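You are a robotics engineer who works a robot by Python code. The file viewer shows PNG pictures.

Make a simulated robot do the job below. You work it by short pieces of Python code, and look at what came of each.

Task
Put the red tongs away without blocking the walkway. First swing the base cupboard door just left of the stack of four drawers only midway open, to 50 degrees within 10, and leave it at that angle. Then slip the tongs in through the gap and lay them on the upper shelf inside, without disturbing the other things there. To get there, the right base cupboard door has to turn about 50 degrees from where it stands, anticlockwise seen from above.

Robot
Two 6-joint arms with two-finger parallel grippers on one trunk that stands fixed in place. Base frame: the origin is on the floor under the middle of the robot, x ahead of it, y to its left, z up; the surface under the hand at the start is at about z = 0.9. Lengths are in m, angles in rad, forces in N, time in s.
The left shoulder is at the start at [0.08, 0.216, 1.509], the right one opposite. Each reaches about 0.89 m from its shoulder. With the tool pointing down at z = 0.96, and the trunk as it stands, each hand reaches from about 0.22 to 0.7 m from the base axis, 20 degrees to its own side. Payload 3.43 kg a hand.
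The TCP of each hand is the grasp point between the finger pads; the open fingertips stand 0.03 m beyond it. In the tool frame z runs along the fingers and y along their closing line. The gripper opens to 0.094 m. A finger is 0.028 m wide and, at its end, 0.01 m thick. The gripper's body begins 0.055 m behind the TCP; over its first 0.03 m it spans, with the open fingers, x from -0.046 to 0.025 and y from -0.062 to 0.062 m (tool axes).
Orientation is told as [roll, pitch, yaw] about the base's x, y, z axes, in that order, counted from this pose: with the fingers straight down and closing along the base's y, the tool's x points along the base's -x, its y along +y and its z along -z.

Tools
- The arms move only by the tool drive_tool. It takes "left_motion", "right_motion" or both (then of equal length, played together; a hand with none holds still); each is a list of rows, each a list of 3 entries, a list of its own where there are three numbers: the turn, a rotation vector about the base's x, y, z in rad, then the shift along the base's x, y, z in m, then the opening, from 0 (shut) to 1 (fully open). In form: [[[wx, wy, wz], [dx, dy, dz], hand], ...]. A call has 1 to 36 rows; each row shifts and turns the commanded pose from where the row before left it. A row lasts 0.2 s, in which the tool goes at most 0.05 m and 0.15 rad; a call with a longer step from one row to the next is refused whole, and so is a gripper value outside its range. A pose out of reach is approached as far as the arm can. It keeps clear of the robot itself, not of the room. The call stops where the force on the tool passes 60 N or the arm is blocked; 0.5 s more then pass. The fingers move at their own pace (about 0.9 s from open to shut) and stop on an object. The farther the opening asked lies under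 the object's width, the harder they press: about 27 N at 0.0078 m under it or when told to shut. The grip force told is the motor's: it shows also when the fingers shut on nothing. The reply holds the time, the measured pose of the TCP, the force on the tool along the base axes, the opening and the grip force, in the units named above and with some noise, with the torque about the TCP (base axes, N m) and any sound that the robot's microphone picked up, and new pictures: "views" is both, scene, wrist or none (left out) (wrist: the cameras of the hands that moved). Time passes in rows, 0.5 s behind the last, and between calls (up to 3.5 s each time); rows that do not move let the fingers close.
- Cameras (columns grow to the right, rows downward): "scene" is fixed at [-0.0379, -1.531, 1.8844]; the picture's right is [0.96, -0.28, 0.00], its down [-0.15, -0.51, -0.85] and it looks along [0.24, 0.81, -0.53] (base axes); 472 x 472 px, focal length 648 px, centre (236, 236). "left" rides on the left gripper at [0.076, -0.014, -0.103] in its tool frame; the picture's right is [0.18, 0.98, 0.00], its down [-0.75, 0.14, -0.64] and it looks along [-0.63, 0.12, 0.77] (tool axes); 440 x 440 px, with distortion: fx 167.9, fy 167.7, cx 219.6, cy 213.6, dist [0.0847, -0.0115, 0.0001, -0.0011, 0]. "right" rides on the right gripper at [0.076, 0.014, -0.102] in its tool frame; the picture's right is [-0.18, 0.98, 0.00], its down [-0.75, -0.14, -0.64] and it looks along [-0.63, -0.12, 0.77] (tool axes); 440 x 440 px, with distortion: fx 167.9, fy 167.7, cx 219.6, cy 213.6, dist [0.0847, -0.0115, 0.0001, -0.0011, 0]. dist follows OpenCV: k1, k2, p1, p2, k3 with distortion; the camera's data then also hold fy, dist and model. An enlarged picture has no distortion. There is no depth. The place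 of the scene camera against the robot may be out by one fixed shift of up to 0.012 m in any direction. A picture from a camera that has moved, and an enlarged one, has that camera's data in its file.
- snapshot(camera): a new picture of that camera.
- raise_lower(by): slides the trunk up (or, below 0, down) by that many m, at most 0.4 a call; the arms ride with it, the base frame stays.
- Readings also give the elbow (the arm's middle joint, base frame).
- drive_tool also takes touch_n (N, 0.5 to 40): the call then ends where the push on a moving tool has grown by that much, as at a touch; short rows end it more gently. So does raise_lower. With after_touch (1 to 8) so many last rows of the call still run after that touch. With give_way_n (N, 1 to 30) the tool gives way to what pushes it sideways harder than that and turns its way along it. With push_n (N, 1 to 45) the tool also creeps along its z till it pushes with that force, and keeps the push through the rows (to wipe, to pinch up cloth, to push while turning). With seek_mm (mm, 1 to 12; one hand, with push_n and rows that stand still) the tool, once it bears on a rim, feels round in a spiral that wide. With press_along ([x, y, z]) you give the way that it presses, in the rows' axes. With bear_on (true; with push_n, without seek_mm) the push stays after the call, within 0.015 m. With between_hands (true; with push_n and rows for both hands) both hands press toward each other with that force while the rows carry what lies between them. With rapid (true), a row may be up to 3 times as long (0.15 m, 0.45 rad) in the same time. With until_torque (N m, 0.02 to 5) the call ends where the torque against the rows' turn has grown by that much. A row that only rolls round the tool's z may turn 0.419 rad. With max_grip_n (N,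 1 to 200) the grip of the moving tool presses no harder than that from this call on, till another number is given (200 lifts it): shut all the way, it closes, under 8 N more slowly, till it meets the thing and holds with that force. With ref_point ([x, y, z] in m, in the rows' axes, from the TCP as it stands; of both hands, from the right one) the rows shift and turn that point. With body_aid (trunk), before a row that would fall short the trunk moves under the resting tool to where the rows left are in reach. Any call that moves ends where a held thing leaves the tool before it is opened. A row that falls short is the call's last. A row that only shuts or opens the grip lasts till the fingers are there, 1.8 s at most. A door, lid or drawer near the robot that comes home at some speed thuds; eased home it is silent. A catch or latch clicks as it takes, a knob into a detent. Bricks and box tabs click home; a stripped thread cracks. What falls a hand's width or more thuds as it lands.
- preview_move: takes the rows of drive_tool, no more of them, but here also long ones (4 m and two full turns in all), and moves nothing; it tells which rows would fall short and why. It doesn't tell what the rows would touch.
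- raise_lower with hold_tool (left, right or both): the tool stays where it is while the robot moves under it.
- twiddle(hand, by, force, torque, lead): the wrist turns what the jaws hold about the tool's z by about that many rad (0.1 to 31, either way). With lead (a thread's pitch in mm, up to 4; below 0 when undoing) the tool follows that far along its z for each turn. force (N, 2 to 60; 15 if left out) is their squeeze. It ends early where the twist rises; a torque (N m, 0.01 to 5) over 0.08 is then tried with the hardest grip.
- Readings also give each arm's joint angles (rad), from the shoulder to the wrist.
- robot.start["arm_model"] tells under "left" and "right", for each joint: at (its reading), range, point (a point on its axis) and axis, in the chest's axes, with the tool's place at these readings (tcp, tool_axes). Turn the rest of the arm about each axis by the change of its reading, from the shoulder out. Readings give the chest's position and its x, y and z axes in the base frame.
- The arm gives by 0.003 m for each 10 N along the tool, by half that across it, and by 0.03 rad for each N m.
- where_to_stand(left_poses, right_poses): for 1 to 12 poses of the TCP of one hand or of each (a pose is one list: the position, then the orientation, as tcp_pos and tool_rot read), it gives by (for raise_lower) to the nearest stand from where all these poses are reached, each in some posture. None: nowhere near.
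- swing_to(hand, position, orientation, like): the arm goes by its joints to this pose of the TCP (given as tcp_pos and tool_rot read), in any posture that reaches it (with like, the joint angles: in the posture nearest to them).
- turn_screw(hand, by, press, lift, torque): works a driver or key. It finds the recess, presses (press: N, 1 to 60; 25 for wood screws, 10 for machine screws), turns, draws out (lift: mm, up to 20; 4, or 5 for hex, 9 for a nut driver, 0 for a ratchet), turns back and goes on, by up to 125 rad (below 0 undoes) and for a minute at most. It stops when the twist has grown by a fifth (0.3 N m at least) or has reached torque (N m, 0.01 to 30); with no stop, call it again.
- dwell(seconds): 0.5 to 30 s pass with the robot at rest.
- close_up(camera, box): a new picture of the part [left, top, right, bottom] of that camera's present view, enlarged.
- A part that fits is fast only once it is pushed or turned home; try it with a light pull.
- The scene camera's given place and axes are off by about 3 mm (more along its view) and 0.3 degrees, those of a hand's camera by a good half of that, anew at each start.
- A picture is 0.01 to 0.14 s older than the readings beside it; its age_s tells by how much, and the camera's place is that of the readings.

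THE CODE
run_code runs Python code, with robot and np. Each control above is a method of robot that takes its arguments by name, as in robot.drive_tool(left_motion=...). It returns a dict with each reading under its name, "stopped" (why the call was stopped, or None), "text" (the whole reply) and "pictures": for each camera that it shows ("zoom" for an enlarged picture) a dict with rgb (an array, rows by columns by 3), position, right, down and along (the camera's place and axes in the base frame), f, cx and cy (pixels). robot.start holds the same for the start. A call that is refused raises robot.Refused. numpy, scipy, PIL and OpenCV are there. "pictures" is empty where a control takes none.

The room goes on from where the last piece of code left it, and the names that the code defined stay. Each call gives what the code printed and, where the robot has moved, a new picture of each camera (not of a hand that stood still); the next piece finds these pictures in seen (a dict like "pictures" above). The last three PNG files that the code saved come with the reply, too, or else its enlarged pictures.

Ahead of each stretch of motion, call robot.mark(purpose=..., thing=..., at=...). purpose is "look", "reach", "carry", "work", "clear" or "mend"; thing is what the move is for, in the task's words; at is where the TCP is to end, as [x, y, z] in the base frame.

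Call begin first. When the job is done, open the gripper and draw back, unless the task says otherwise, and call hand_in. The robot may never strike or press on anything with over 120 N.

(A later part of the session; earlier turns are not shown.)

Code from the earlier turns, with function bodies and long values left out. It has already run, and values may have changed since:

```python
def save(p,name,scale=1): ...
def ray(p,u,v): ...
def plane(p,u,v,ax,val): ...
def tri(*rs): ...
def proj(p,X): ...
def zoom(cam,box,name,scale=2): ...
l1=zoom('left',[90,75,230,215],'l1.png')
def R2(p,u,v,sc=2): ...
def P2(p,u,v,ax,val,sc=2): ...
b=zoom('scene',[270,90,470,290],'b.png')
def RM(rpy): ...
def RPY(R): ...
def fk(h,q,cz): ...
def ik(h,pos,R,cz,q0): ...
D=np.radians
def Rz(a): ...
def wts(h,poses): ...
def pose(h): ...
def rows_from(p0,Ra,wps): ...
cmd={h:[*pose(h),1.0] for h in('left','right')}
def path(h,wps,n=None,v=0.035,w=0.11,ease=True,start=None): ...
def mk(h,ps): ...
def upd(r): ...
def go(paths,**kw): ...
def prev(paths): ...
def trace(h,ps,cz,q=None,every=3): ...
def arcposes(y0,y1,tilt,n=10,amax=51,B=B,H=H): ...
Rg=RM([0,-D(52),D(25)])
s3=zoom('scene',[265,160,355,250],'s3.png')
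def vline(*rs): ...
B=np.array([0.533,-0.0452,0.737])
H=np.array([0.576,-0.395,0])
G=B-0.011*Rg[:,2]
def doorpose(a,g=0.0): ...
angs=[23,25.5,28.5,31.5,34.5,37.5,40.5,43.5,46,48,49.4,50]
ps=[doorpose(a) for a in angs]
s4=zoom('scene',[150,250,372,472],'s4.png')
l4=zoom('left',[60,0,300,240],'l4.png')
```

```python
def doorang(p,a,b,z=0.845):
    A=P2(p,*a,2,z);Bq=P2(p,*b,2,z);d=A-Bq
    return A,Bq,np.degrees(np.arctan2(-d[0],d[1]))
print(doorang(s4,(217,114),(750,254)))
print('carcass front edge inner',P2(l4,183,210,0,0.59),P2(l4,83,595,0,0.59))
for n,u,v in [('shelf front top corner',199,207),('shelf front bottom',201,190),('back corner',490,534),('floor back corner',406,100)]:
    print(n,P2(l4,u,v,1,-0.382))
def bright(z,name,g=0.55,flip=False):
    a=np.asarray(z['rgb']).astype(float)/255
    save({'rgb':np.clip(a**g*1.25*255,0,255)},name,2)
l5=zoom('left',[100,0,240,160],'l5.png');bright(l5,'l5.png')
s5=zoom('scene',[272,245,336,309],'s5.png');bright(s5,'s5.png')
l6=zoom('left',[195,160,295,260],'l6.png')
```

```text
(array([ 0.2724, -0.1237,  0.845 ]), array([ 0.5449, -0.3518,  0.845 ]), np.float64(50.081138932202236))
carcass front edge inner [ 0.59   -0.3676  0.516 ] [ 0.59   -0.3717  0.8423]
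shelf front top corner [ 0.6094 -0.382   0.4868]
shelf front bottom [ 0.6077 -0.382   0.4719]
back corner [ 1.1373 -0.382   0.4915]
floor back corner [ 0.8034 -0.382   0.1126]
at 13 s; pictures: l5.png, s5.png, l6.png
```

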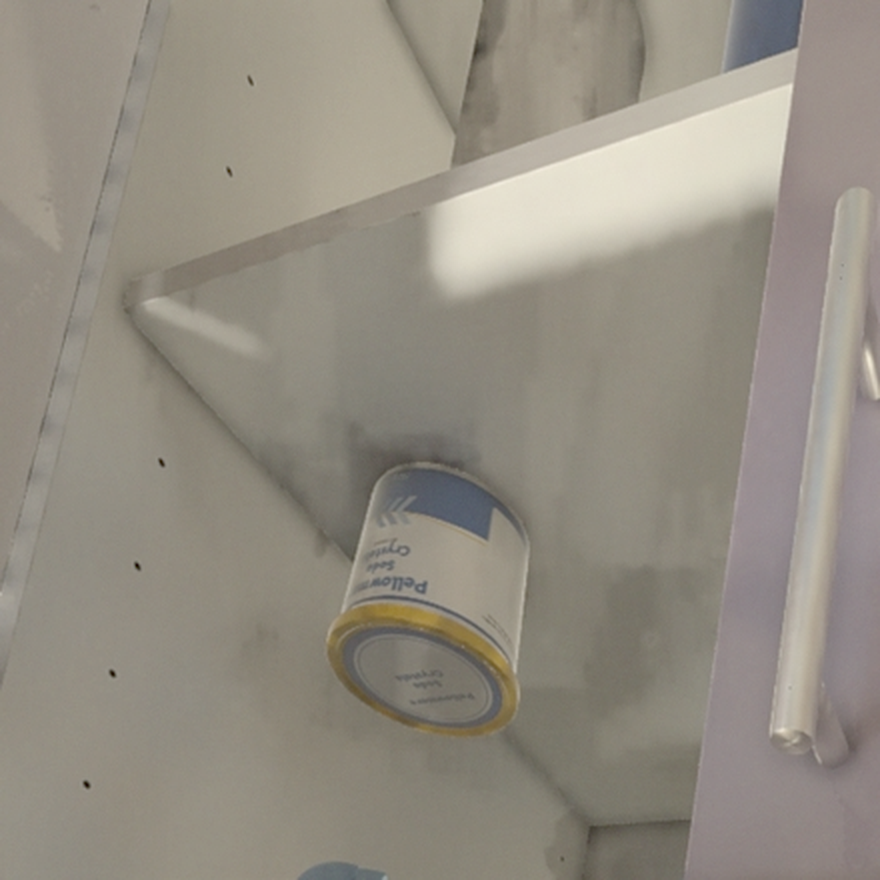

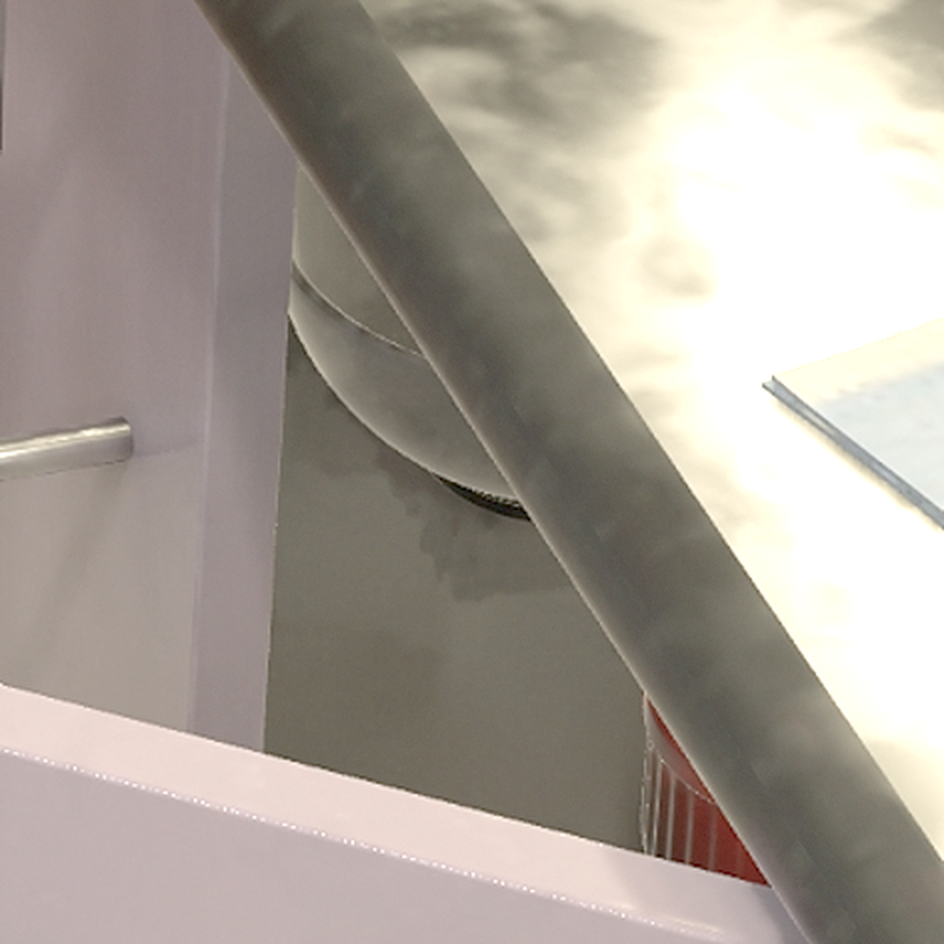

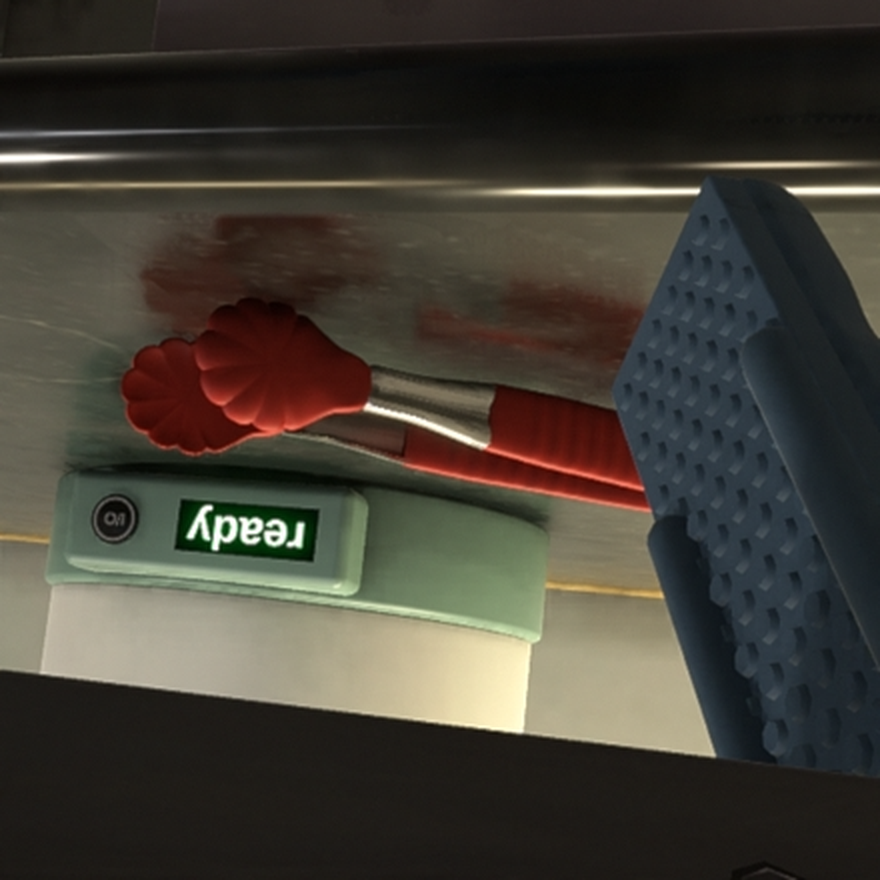

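```python
SH=0.49;dS=np.array([-0.003,-0.008,0.014])
print('shelf front',[P2(l5,u,v,2,SH) for u,v in[(127,310),(430,207),(790,86)]])
print('tin foot',[P2(l5,u,v,2,SH) for u,v in[(376,484),(420,462),(480,477),(529,530)]])
print('seen limit',[P2(l5,u,v,2,SH) for u,v in[(785,100),(765,280),(745,430),(725,600)]])
print('red jar',[P2(s5,u,v,2,z-0.014)+dS for z in (0.49,0.53,0.57) for u,v in[(643,850),(645,720)]])
print('bowl',[P2(s5,u,v,2,z-0.014)+dS for z,u,v in[(0.49,520,520),(0.54,300,300)]])
print('neck',tri(R2(l6,367,405),R2(l1,381,293)))
print('gripstart',tri(R2(l6,490,446),R2(l1,474,417)))
print('gripstart far',tri(R2(l6,405,460),R2(l1,379,506)))
print('tip',tri(R2(l6,198,360),R2(l1,246,118)))
print('tip far',tri(R2(l6,122,392),R2(l1,122,275)))
for z in (0.925,0.93,0.935):
    print(z,'pivot',P2(l1,718,766,2,z),P2(s3,655,257,2,z-0.014)+dS)
print('bottle',P2(s3,178,195,2,0.9-0.014)+dS)
print('steriliser',[P2(b,u,v,2,0.9-0.014)+dS for u,v in[(476,585),(558,662),(720,690)]])
```

```text
shelf front [array([ 0.6082, -0.3802,  0.49  ]), array([ 0.6082, -0.1872,  0.49  ]), array([ 0.6086, -0.0137,  0.49  ])]
tin foot [array([ 0.7336, -0.3197,  0.49  ]), array([ 0.7262, -0.2812,  0.49  ]), array([ 0.744 , -0.2505,  0.49  ]), array([ 0.7869, -0.242 ,  0.49  ])]
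seen limit [array([ 0.6125, -0.017 ,  0.49  ]), array([ 0.6774, -0.0466,  0.49  ]), array([ 0.7508, -0.0822,  0.49  ]), array([ 0.8704, -0.1381,  0.49  ])]
red jar [array([0.7282, 0.1056, 0.49  ]), array([0.7479, 0.1526, 0.49  ]), array([0.7063, 0.0589, 0.53  ]), array([0.7255, 0.1045, 0.53  ]), array([0.6845, 0.0122, 0.57  ]), array([0.7031, 0.0565, 0.57  ])]
bowl [array([0.749 , 0.2374, 0.49  ]), array([0.7026, 0.2758, 0.54  ])]
neck (array([0.6325, 0.0434, 0.9181]), [0.0005, 0.0005])
gripstart (array([0.6589, 0.0678, 0.9211]), [0.0007, 0.0007])
gripstart far (array([0.6898, 0.0397, 0.9203]), [0.0003, 0.0003])
tip (array([0.5996, 0.0135, 0.9168]), [0.0003, 0.0003])
tip far (array([ 0.641 , -0.0234,  0.9159]), [0.0003, 0.0003])
0.925 pivot [0.7595 0.1482 0.925 ] [0.7594 0.157  0.925 ]
0.93 pivot [0.756 0.148 0.93 ] [0.7553 0.1483 0.93  ]
0.935 pivot [0.7525 0.1479 0.935 ] [0.7512 0.1396 0.935 ]
bottle [0.6503 0.2826 0.9   ]
steriliser [array([ 0.8312, -0.0142,  0.9   ]), array([ 0.8376, -0.1145,  0.9   ]), array([ 0.9174, -0.1716,  0.9   ])]
at 13 s; pictures: none, as the robot has not moved
```

```python
PV=np.array([0.756,0.148,0]);TM=np.array([0.6203,-0.005,0]);u=(PV-TM)/np.linalg.norm(PV-TM);hd=np.arctan2(u[1],u[0])
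Rt=RM([0,-D(45),hd]);Gt=PV-0.114*u+[0,0,0.935]
print(Gt,np.degrees(hd))
place=[0.744,-0.135,0.525,0,-D(45),D(3)];entry=[0.387,0.0,0.58,0,-D(45),D(-35)]
print('stand',wts('left',[place]),wts('left',[entry]),wts('left',[place,entry]))
p0,Ra,_=cmd['right'];p0=p0+[0.001,0,0]
hz=Ra[:,2].copy();hz[2]=0;hz/=np.linalg.norm(hz)
pr=path('right',[(p0-0.045*hz,RM([0,-D(47),D(92)]),0.26),(np.array([0.30,-0.34,0.77]),RM([0,-D(35),D(78)]),0.5),(np.array([0.33,-0.45,0.83]),RM([0,-D(25),D(55)]),1.0)],n=14,v=0.025,start=(p0,Ra,0.26))
preT=Gt+[0,0,0.045]-0.03*Rt[:,2]
pl=path('left',[(np.array([0.52,0.07,1.01]),RM([0,-D(43),D(3)]),0.95),(preT,Rt,0.85)],n=14)
prev({'left':pl,'right':pr})
trace('right',pr,1.378);q=trace('left',pl+[(Gt,Rt,1)],1.378)
trace('left',[(np.array(entry[:3]),RM(entry[3:]),0),(np.array(place[:3]),RM(place[3:]),0)],0.85,every=1);
```

```text
[0.6804 0.0627 0.935 ] 48.42927985562412
stand -0.7 -0.2 None
every row is in reach
0 [ 0.282 -0.219  0.744] [ 0.67 -0.16  0.    1.39  0.66 -1.83 -2.3 ] 0.0 elb [ 0.062 -0.202  1.015] wr [ 0.287 -0.379  0.872]
3 [ 0.287 -0.277  0.75 ] [ 0.78 -0.13  0.    1.44  0.55 -1.86 -2.32] 0.0 elb [ 0.074 -0.21   1.014] wr [ 0.284 -0.42   0.898]
6 [ 0.3   -0.338  0.769] [ 0.88 -0.11  0.    1.55  0.48 -1.83 -2.22] 0.0 elb [ 0.079 -0.214  1.014] wr [ 0.276 -0.454  0.937]
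9 [ 0.314 -0.393  0.799] [ 0.95 -0.05  0.    1.62  0.46 -1.84 -2.05] 0.0 elb [ 0.09  -0.231  1.014] wr [ 0.275 -0.488  0.976]
12 [ 0.328 -0.444  0.826] [ 0.99  0.01  0.    1.66  0.42 -1.83 -1.89] 0.0 elb [ 0.103 -0.251  1.016] wr [ 0.279 -0.517  1.011]
13 [ 0.33 -0.45  0.83] [ 0.99  0.02  0.    1.66  0.42 -1.83 -1.87] 0.0 elb [ 0.105 -0.254  1.017] wr [ 0.28  -0.521  1.016]
0 [0.427 0.089 0.968] [-0.29 -0.3   0.    2.3   0.11 -1.28 -0.15] 0.0 elb [0.012 0.236 1.021] wr [0.303 0.148 1.12 ]
3 [0.483 0.077 0.993] [-0.42 -0.11  0.    2.21 -0.18 -1.38  0.23] 0.0 elb [0.078 0.216 1.014] wr [0.345 0.098 1.144]
6 [0.543 0.066 1.009] [-0.49  0.12  0.    2.   -0.44 -1.5   0.56] 0.0 elb [0.15  0.178 1.023] wr [0.405 0.041 1.158]
9 [0.604 0.057 1.005] [-0.52  0.35  0.    1.67 -0.64 -1.55  0.88] 0.0 elb [0.216 0.138 1.05 ] wr [ 0.479 -0.013  1.152]
12 [0.659 0.048 1.002] [-0.52  0.6   0.    1.23 -0.75 -1.59  1.21] 0.0 elb [0.284 0.1   1.1  ] wr [ 0.559 -0.057  1.147]
14 [0.68  0.063 0.935] [-0.48  0.66  0.    0.93 -0.77 -1.4   1.39] 0.0 elb [0.302 0.101 1.114] wr [ 0.584 -0.046  1.08 ]
0 [0.387 0.    0.58 ] [-0.61 -0.04  0.    2.57 -0.   -1.74  0.  ] 0.005 elb [0.097 0.203 0.487] wr [0.272 0.08  0.724]
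1 [ 0.744 -0.135  0.525] [-0.6   0.92  0.    0.79 -0.51 -1.1   0.74] 0.0 elb [0.336 0.039 0.661] wr [ 0.599 -0.143  0.67 ]
at 13 s; pictures: scene
```

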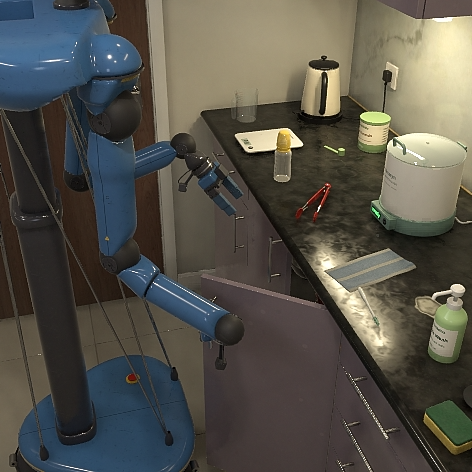

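```python
for tilt in (45,50):
  for x,y,yaw in ((0.744,-0.135,3),(0.735,-0.135,0),(0.725,-0.135,0),(0.735,-0.15,-10),(0.735,-0.11,10),(0.70,-0.135,0),(0.65,-0.135,-10)):
    q,e=ik('left',np.array([x,y,0.525]),RM([0,-D(tilt),D(yaw)]),0.80,[-0.6,0.9,0,0.8,-0.5,-1.1,0.7])
    print(tilt,x,y,yaw,wts('left',[[x,y,0.525,0,-D(tilt),D(yaw)]]),q.round(2))
print(robot.where_to_stand(left_poses=[[float(x) for x in place]]))
```

```text
45 0.744 -0.135 3 -0.7 [-0.6   0.95  0.    0.9  -0.48 -1.22  0.67]
45 0.735 -0.135 0 -0.7 [-0.6   0.9   0.    1.   -0.44 -1.24  0.6 ]
45 0.725 -0.135 0 -0.7 [-0.61  0.87  0.    1.06 -0.44 -1.27  0.6 ]
45 0.735 -0.15 -10 -0.7 [-0.59  0.88  0.    1.03 -0.31 -1.19  0.42]
45 0.735 -0.11 10 -0.7 [-0.6   0.91  0.    0.98 -0.54 -1.31  0.76]
45 0.7 -0.135 0 -0.7 [-0.64  0.8   0.    1.19 -0.45 -1.34  0.59]
45 0.65 -0.135 -10 -0.6 [-0.65  0.65  0.    1.48 -0.33 -1.41  0.41]
50 0.744 -0.135 3 -0.7 [-0.62  0.9   0.    0.96 -0.54 -1.16  0.7 ]
50 0.735 -0.135 0 -0.7 [-0.61  0.85  0.    1.05 -0.5  -1.18  0.63]
50 0.725 -0.135 0 -0.7 [-0.62  0.82  0.    1.1  -0.5  -1.2   0.63]
50 0.735 -0.15 -10 -0.7 [-0.59  0.83  0.    1.08 -0.35 -1.12  0.44]
50 0.735 -0.11 10 -0.7 [-0.61  0.86  0.    1.03 -0.61 -1.25  0.79]
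50 0.7 -0.135 0 -0.7 [-0.65  0.76  0.    1.23 -0.51 -1.27  0.62]
50 0.65 -0.135 -10 -0.6 [-0.66  0.6   0.    1.51 -0.38 -1.33  0.42]
{'stopped': None, 'text': 'by: -0.7', 'by': -0.7, 'pictures': {}}
at 13 s; pictures: scene
```

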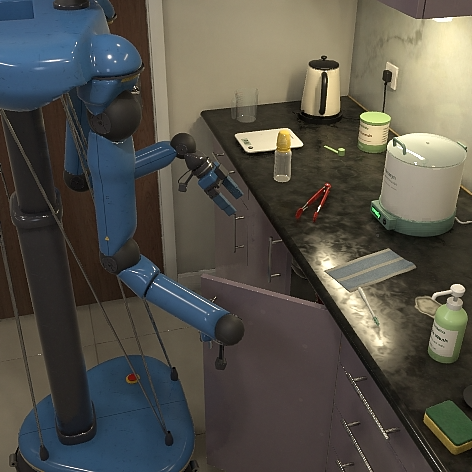

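```python
for dl in (0.48,0.53,0.58):
    up=np.array([0,0,dl])
    ps=[(np.array([0.42,-0.025,0.57])+up,RM([0,-D(45),D(-35)]),1),(np.array([0.6,-0.13,0.56])+up,RM([0,-D(45),D(-25)]),1),(np.array([0.74,-0.135,0.55])+up,RM([0,-D(45),D(0)]),1),(np.array([0.74,-0.135,0.515])+up,RM([0,-D(45),D(0)]),1)]
    print(dl);prev({'left':ps})
```

```text
0.48
every row is in reach
0.53
every row is in reach
0.58
every row is in reach
at 13 s; pictures: scene
```

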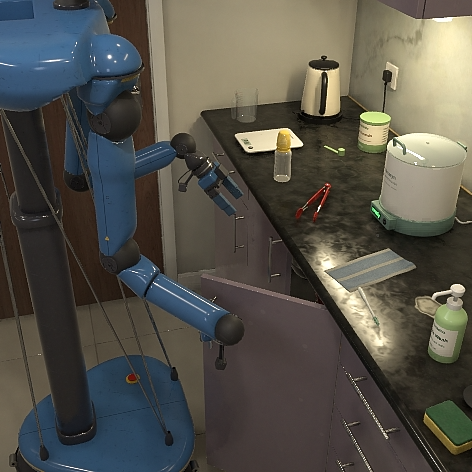

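```python
robot.mark(purpose='clear',thing='right base cupboard door',at=[0.33,-0.45,0.83])
first=[(p0,Ra,0.26),(p0,Ra,0.26)]+path('right',[(p0-0.045*hz,RM([0,-D(47),D(92)]),0.26)],n=3,start=(p0,Ra,0.26))
first[0]=(cmd['right'][0],Ra,0.26)
r=go({'right':first})
if not r['stopped']:
    pr=path('right',[(np.array([0.30,-0.34,0.77]),RM([0,-D(35),D(78)]),0.5),(np.array([0.33,-0.45,0.83]),RM([0,-D(25),D(55)]),1.0)],n=14,v=0.025)
    robot.mark(purpose='reach',thing='red tongs',at=[float(x) for x in Gt])
    r=go({'left':pl,'right':pr})
l7=zoom('left',[110,20,330,240],'l7.png')
s7=zoom('scene',[190,130,400,340],'s7.png')
```

```text
clock: 15.4
left_tcp_pos: [0.4193, 0.0889, 0.9657]
left_tool_rot: [-0.003, -0.733, -0.486]
left_wrist_force: [0.2, -0.2, 0.0]
left_wrist_torque: [-0.03, 0.0, 0.01]
left_gripper_width: 0.0942
left_grasp_force: 0.0
left_joint angles: [-0.272, -0.321, 0.0, 2.306, 0.152, -1.269, -0.206]
left_elbow: [0.0041, 0.2369, 1.0265]
right_tcp_pos: [0.2809, -0.258, 0.7437]
right_tool_rot: [0.002, -0.82, 1.603]
right_wrist_force: [0.1, 0.8, -0.2]
right_wrist_torque: [0.01, 0.02, -0.01]
right_gripper_width: 0.0249
right_grasp_force: 0.0
right_joint angles: [0.75, -0.127, 0.0, 1.391, 0.571, -1.861, -2.36]
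right_elbow: [0.0746, -0.2097, 1.0133]
right joints allow a turn about the tool's z of: [5.236, -0.524]
trunk travel left (down, up): [-0.71, 0.13]
chest position: [0.0006, 0.0004, 1.3791]
chest axes: [[1.0, 0.0, 0.0], [0.0, 1.0, 0.0], [0.0, 0.0, 1.0]]
clock: 18.7
left_tcp_pos: [0.6659, 0.047, 1.0002]
left_tool_rot: [0.005, -0.785, 0.842]
left_wrist_force: [-0.4, -0.6, -0.2]
left_wrist_torque: [-0.01, 0.0, -0.01]
left_gripper_width: 0.0813
left_grasp_force: 0.2
left_joint angles: [-0.517, 0.634, 0.0, 1.169, -0.766, -1.593, 1.258]
left_elbow: [0.2935, 0.0957, 1.1083]
right_tcp_pos: [0.3299, -0.4496, 0.8296]
right_tool_rot: [-0.003, -0.434, 0.961]
right_wrist_force: [0.0, -0.9, 0.2]
right_wrist_torque: [-0.03, -0.02, 0.0]
right_gripper_width: 0.0916
right_grasp_force: 0.0
right_joint angles: [0.991, 0.019, 0.0, 1.663, 0.417, -1.826, -1.874]
right_elbow: [0.1047, -0.2509, 1.0164]
left joints allow a turn about the tool's z of: [4.189, -1.745]
right joints allow a turn about the tool's z of: [4.887, -1.047]
trunk travel left (down, up): [-0.71, 0.13]
chest position: [0.0008, 0.0004, 1.3791]
chest axes: [[1.0, 0.0, -0.0003], [0.0, 1.0, 0.0001], [0.0003, -0.0001, 1.0]]
at 19 s; pictures: scene, right, left, l7.png, s7.png
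```

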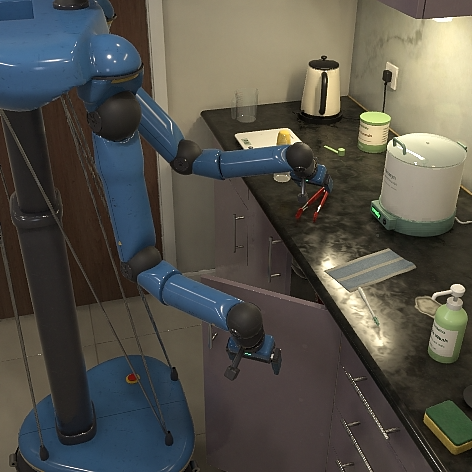

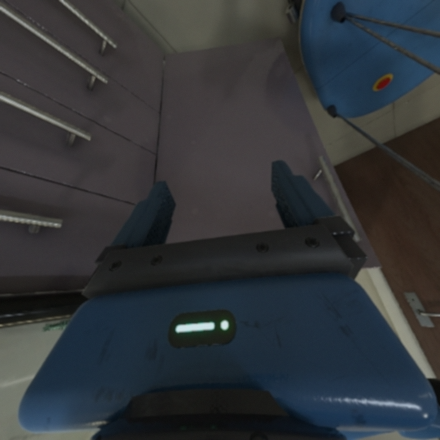

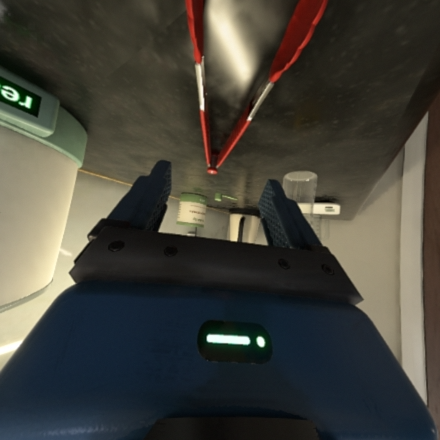

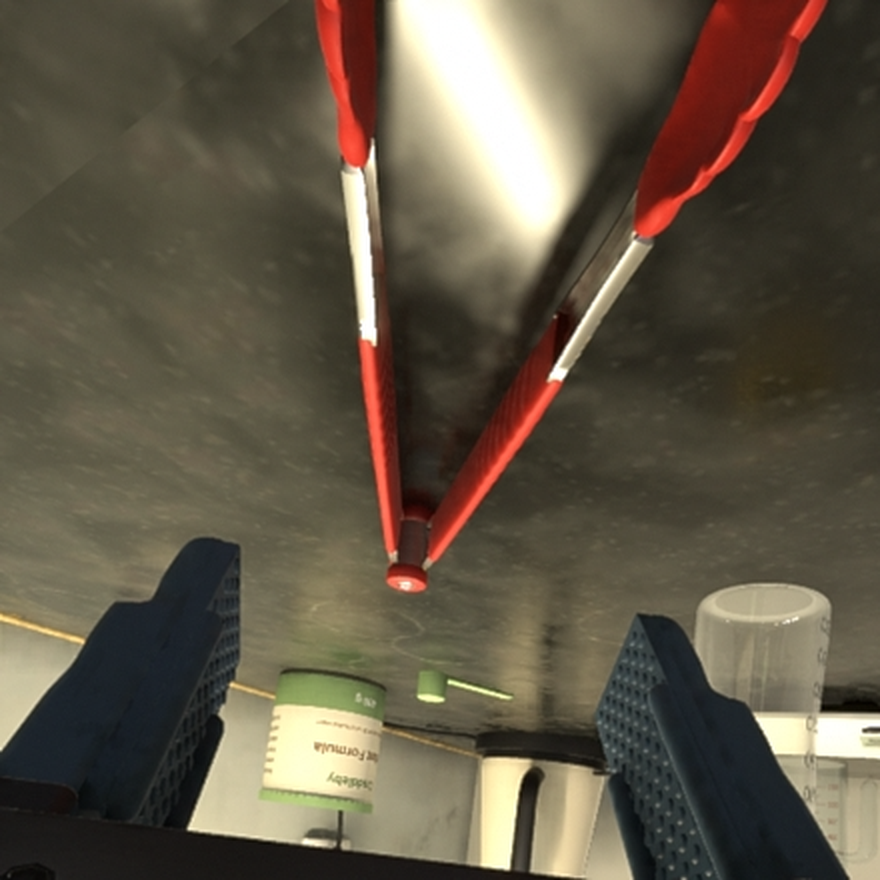

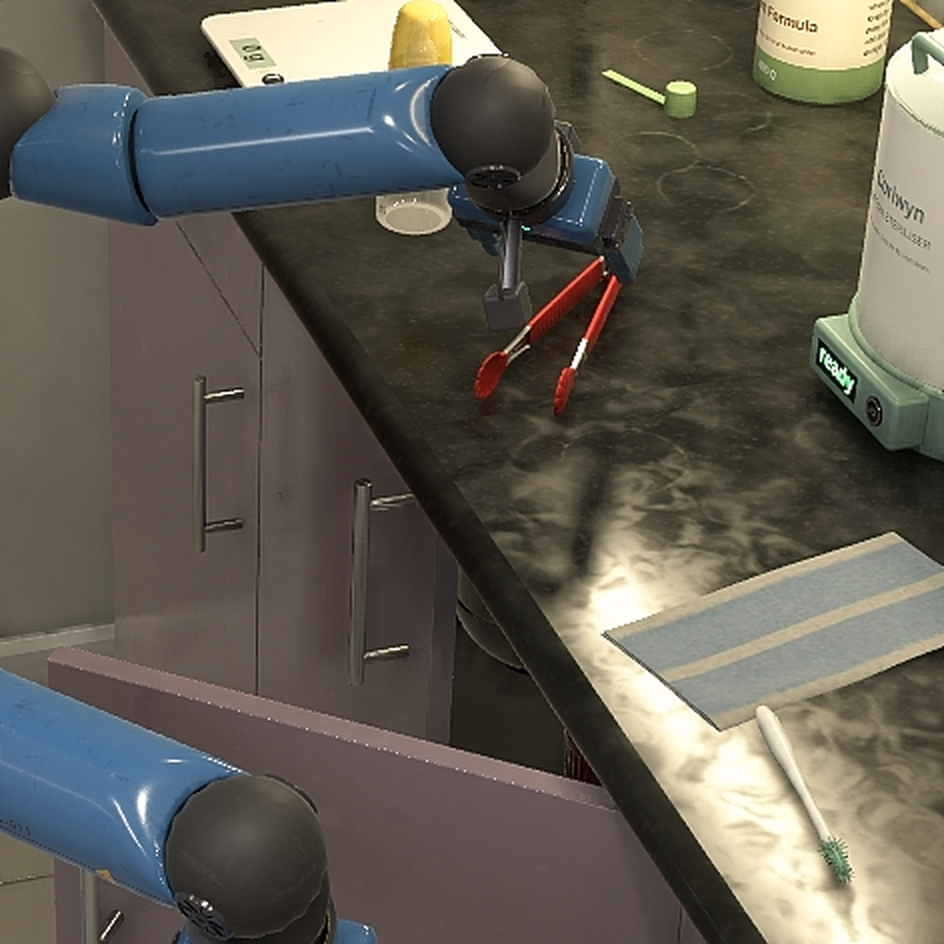

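```python
print(doorang(s7,(48,662),(612,808)))
print('pivot',tri(R2(l7,406,584),R2(l1,718,766)))
print('gs near',tri(R2(l7,555,379),R2(l1,474,417),R2(l6,490,446)),'far',tri(R2(l7,368,341),R2(l1,379,506),R2(l6,405,460)))
print('gs bottom',tri(R2(l7,560,313),R2(l6,497,386)))
print('pivot foot',P2(l7,417,505,2,0.9))
```

```text
(array([ 0.2709, -0.1255,  0.845 ]), array([ 0.5443, -0.3517,  0.845 ]), np.float64(50.40620694407537))
pivot (array([0.7575, 0.1477, 0.9293]), [0.0008, 0.0008])
gs near (array([0.6594, 0.0678, 0.9215]), [0.0011, 0.001, 0.0008]) far (array([0.6895, 0.0403, 0.9216]), [0.0015, 0.0006, 0.0013])
gs bottom (array([0.6612, 0.0686, 0.9057]), [0.0004, 0.0004])
pivot foot [0.7548 0.1435 0.9   ]
at 19 s; pictures: none, as the robot has not moved
```

```python
Gt=PV-0.108*u+[0.0005,0,0.9345]
ps=path('left',[(Gt,Rt,0.72)],n=6)+[(Gt,Rt,0.0)]
r=go({'left':ps},max_grip_n=20)
l8=zoom('left',[110,60,330,280],'l8.png')
s8=zoom('scene',[270,140,370,240],'s8.png')
```

```text
clock: 23.1
left_tcp_pos: [0.6838, 0.067, 0.9361]
left_tool_rot: [-0.002, -0.787, 0.849]
left_wrist_force: [-1.0, -0.2, 5.5]
left_wrist_torque: [-0.02, 0.04, 0.0]
left_gripper_width: 0.012
left_grasp_force: 16.0
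left_joint angles: [-0.469, 0.661, 0.0, 0.915, -0.771, -1.395, 1.388]
left_elbow: [0.3049, 0.1017, 1.1169]
right_tcp_pos: [0.3277, -0.45, 0.8294]
right_tool_rot: [-0.005, -0.435, 0.962]
right_wrist_force: [-0.2, -0.2, 0.0]
right_wrist_torque: [0.0, -0.03, 0.01]
right_gripper_width: 0.0916
right_grasp_force: 0.0
right_joint angles: [0.993, 0.017, 0.0, 1.662, 0.417, -1.826, -1.876]
right_elbow: [0.1047, -0.2509, 1.0164]
left joints allow a turn about the tool's z of: [4.363, -1.571]
trunk travel left (down, up): [-0.71, 0.13]
chest position: [-0.0012, -0.0005, 1.379]
chest axes: [[1.0, 0.0, 0.0005], [0.0, 1.0, 0.0002], [-0.0005, -0.0002, 1.0]]
at 23 s; pictures: scene, left, l8.png, s8.png
```

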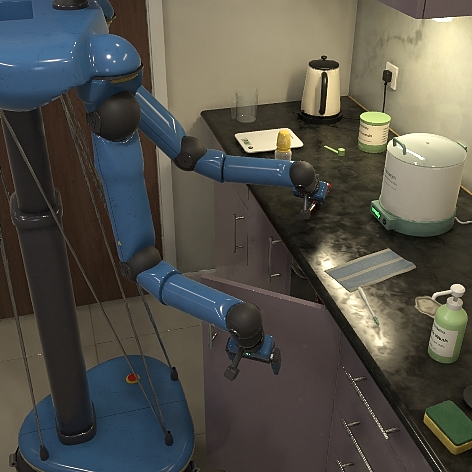

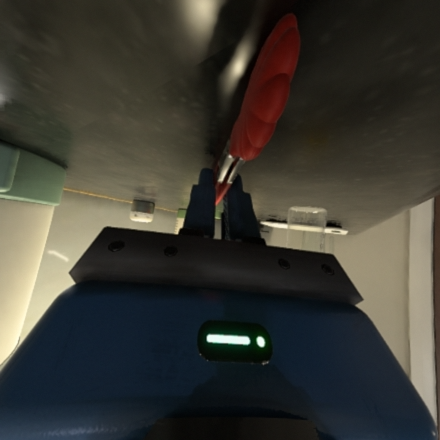

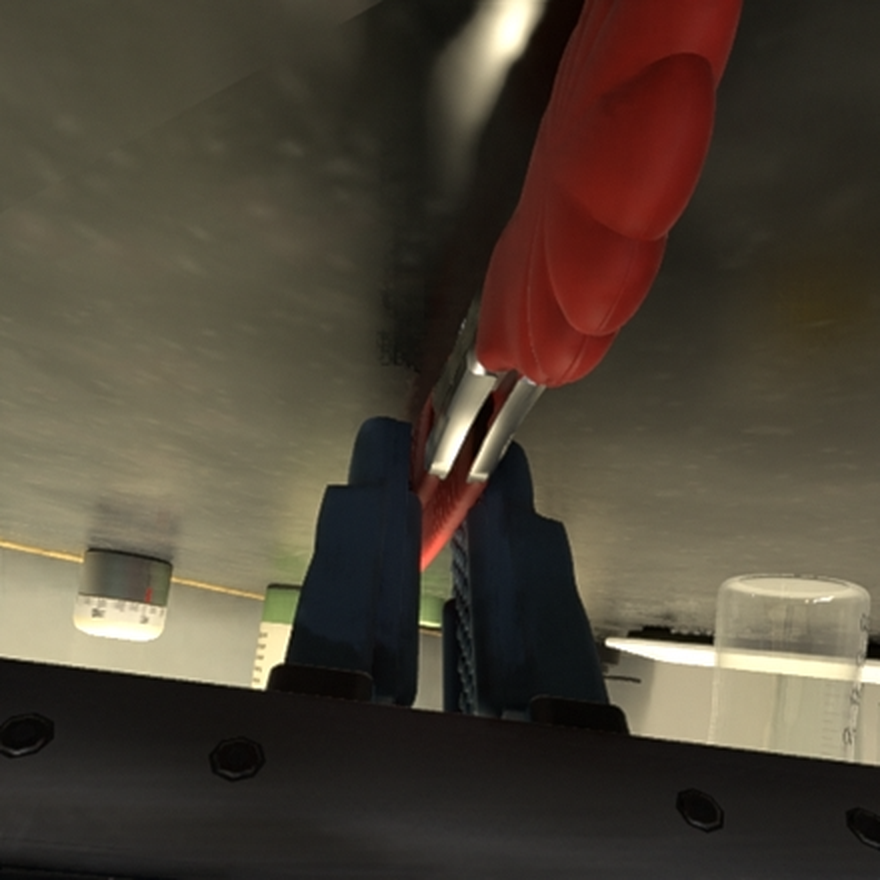

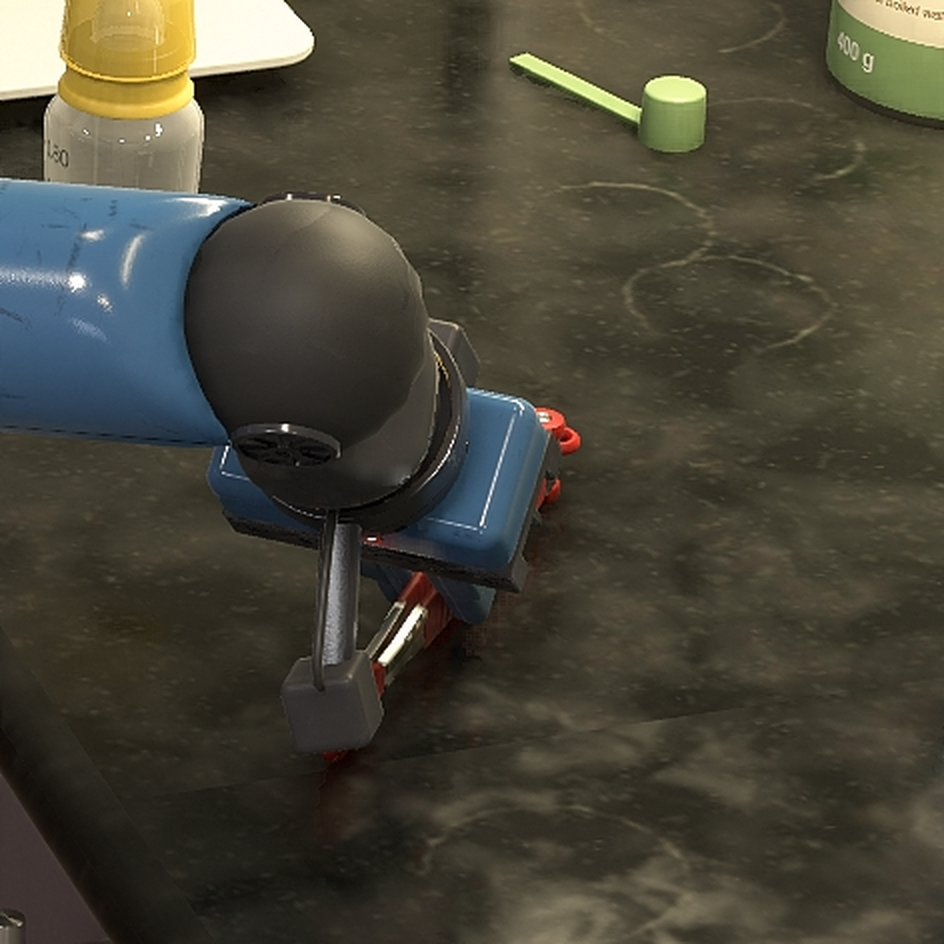

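```python
robot.mark(purpose='carry',thing='red tongs',at=[0.745,-0.135,0.526])
ps=path('left',[(Gt+[0,0,0.03],Rt,0),(Gt+[-0.02,-0.003,0.07],RM([0,-D(45),hd-D(5)]),0)],n=5)
r=go({'left':ps},max_grip_n=27)
s8=zoom('scene',[260,125,360,225],'s8.png')
```

```text
clock: 24.7
left_tcp_pos: [0.6642, 0.063, 1.0039]
left_tool_rot: [0.0, -0.789, 0.759]
left_wrist_force: [-0.6, 0.8, -0.9]
left_wrist_torque: [0.0, 0.02, 0.0]
left_gripper_width: 0.0119
left_grasp_force: 26.7
left_joint angles: [-0.487, 0.567, 0.0, 1.297, -0.738, -1.557, 1.138]
left_elbow: [0.277, 0.1062, 1.0917]
right_tcp_pos: [0.3289, -0.4507, 0.8286]
right_tool_rot: [-0.003, -0.435, 0.962]
right_wrist_force: [0.6, 0.2, 0.5]
right_wrist_torque: [-0.04, 0.02, 0.01]
right_gripper_width: 0.0916
right_grasp_force: 0.0
right_joint angles: [0.993, 0.019, 0.0, 1.662, 0.417, -1.826, -1.876]
right_elbow: [0.1047, -0.2509, 1.0164]
left joints allow a turn about the tool's z of: [4.014, -1.745]
trunk travel left (down, up): [-0.71, 0.13]
chest position: [0.0004, -0.0006, 1.379]
chest axes: [[1.0, 0.0, -0.0004], [0.0, 1.0, 0.0001], [0.0004, -0.0001, 1.0]]
at 25 s; pictures: scene, left, s8.png
```

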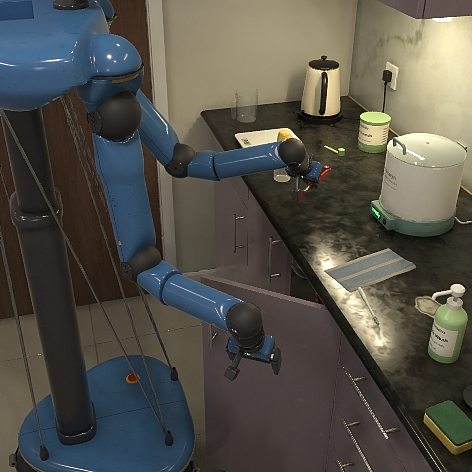

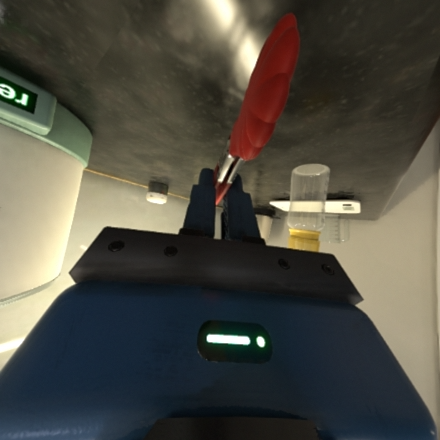

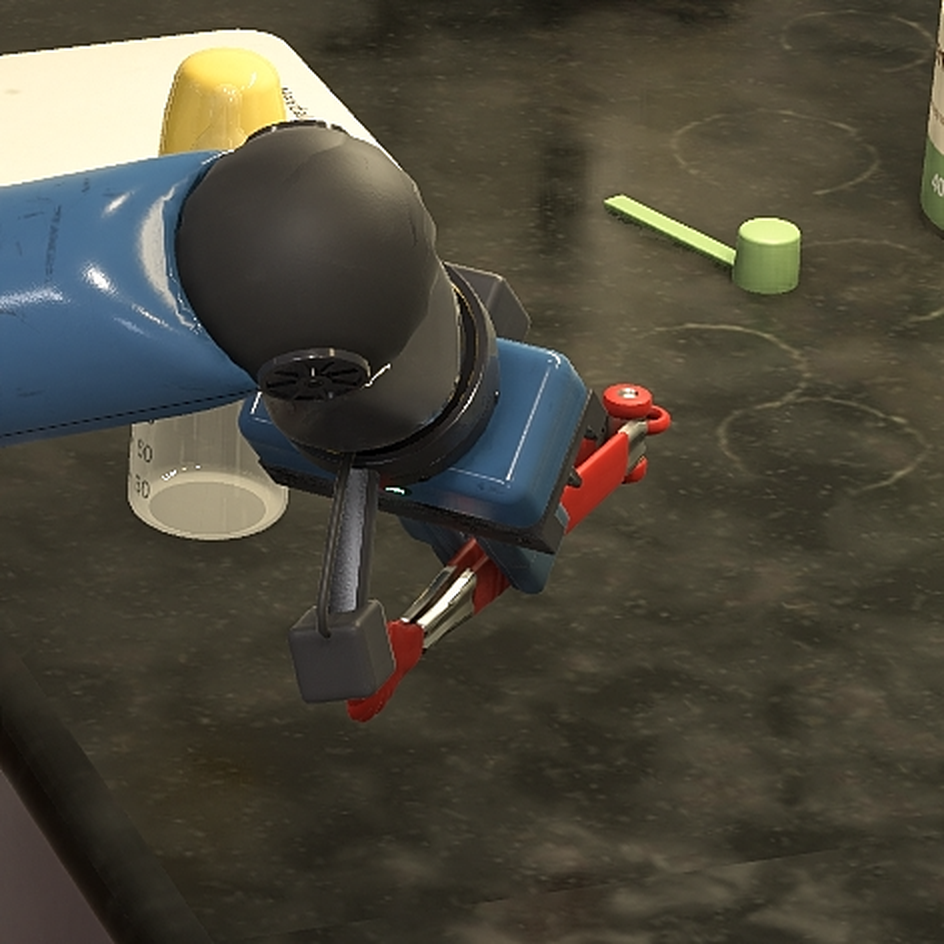

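```python
Ren=RM([0,-D(45),D(-33)])
ps=path('left',[(np.array([0.40,-0.005,1.065]),Ren,0)],v=0.03,w=0.11)
prev({'left':ps});trace('left',ps,1.378,every=5)
r=go({'left':ps})
if not r['stopped'] and np.linalg.norm(pose('left')[0]-ps[-1][0])<0.006:
    r=upd(robot.raise_lower(by=-0.30));print(r['text'])
    for h in cmd: cmd[h][0]=cmd[h][0]-[0,0,0.30]
```

```text
every row is in reach
0 [0.658 0.062 1.006] [-0.49  0.54  0.    1.35 -0.72 -1.56  1.09] 0.0 elb [0.273 0.113 1.087] wr [ 0.549 -0.034  1.151]
5 [0.563 0.037 1.028] [-0.56  0.22  0.    1.92 -0.53 -1.54  0.65] 0.0 elb [0.178 0.155 1.033] wr [0.422 0.003 1.173]
10 [0.462 0.011 1.051] [-0.6  -0.02  0.    2.3  -0.24 -1.53  0.25] 0.0 elb [0.105 0.198 1.015] wr [0.322 0.049 1.196]
14 [ 0.4   -0.005  1.065] [-0.62 -0.13  0.    2.47 -0.03 -1.56  0.03] 0.0 elb [0.073 0.221 1.014] wr [0.278 0.074 1.21 ]
clock: 28.2
left_tcp_pos: [0.3986, -0.0052, 1.0655]
left_tool_rot: [0.005, -0.792, -0.581]
left_wrist_force: [-0.1, -0.1, -1.8]
left_wrist_torque: [0.03, 0.04, -0.02]
left_gripper_width: 0.0119
left_grasp_force: 26.7
left_joint angles: [-0.625, -0.133, 0.0, 2.475, -0.035, -1.553, 0.03]
left_elbow: [0.0713, 0.2209, 1.0128]
right_tcp_pos: [0.3286, -0.4507, 0.8287]
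right_tool_rot: [-0.005, -0.435, 0.962]
right_wrist_force: [-0.1, -0.6, 0.0]
right_wrist_torque: [0.01, 0.0, 0.01]
right_gripper_width: 0.0916
right_grasp_force: 0.0
right_joint angles: [0.993, 0.017, 0.0, 1.662, 0.417, -1.826, -1.876]
right_elbow: [0.1047, -0.2509, 1.0164]
left joints allow a turn about the tool's z of: [2.967, -2.967]
trunk travel left (down, up): [-0.71, 0.13]
chest position: [-0.0, -0.0006, 1.379]
chest axes: [[1.0, 0.0, -0.0002], [0.0, 1.0, 0.0001], [0.0002, -0.0001, 1.0]]
clock: 32.1
left_tcp_pos: [0.3993, -0.0045, 0.7665]
left_tool_rot: [0.003, -0.792, -0.579]
left_wrist_force: [-0.2, -0.6, -1.7]
left_wrist_torque: [0.01, 0.0, 0.0]
left_gripper_width: 0.0119
left_grasp_force: 26.7
left_joint angles: [-0.623, -0.131, 0.0, 2.478, -0.035, -1.557, 0.031]
left_elbow: [0.073, 0.2238, 0.7133]
right_tcp_pos: [0.3292, -0.4521, 0.5305]
right_tool_rot: [-0.003, -0.435, 0.962]
right_wrist_force: [0.6, -0.5, -0.4]
right_wrist_torque: [0.02, -0.02, 0.04]
right_gripper_width: 0.0916
right_grasp_force: 0.1
right_joint angles: [0.993, 0.019, 0.0, 1.665, 0.419, -1.829, -1.874]
right_elbow: [0.1065, -0.2536, 0.7182]
trunk travel left (down, up): [-0.41, 0.43]
chest position: [0.0014, 0.0003, 1.0789]
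chest axes: [[1.0, 0.0, -0.0005], [0.0, 1.0, 0.0002], [0.0005, -0.0002, 1.0]]
at 32 s; pictures: scene, right, left
```

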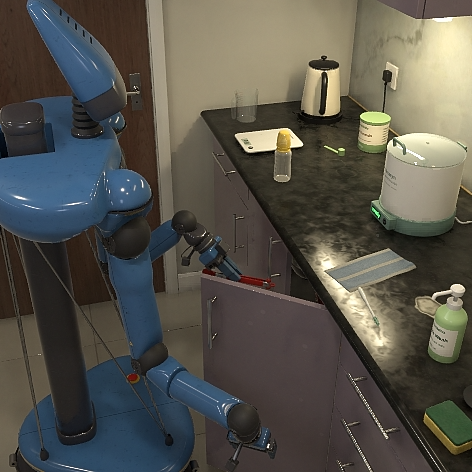

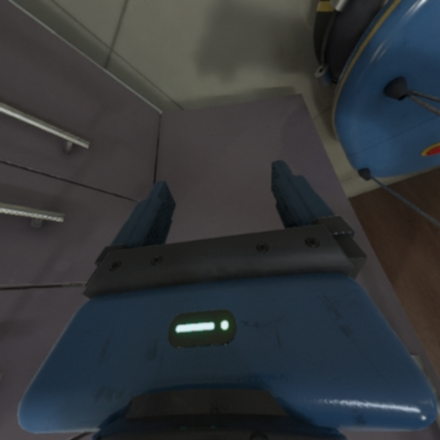

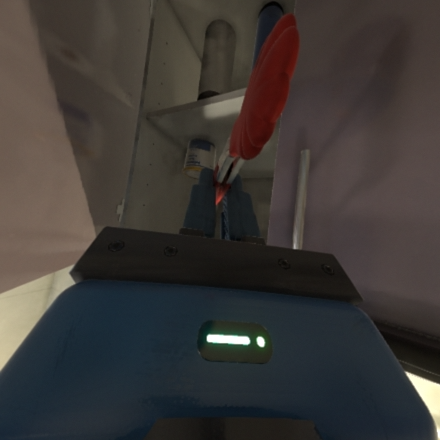

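```python
l9=zoom('left',[125,70,295,240],'l9.png');bright(l9,'l9.png')
s9=zoom('scene',[80,190,362,472],'s9.png')
```

```text
at 32 s; pictures: l9.png, s9.png
```

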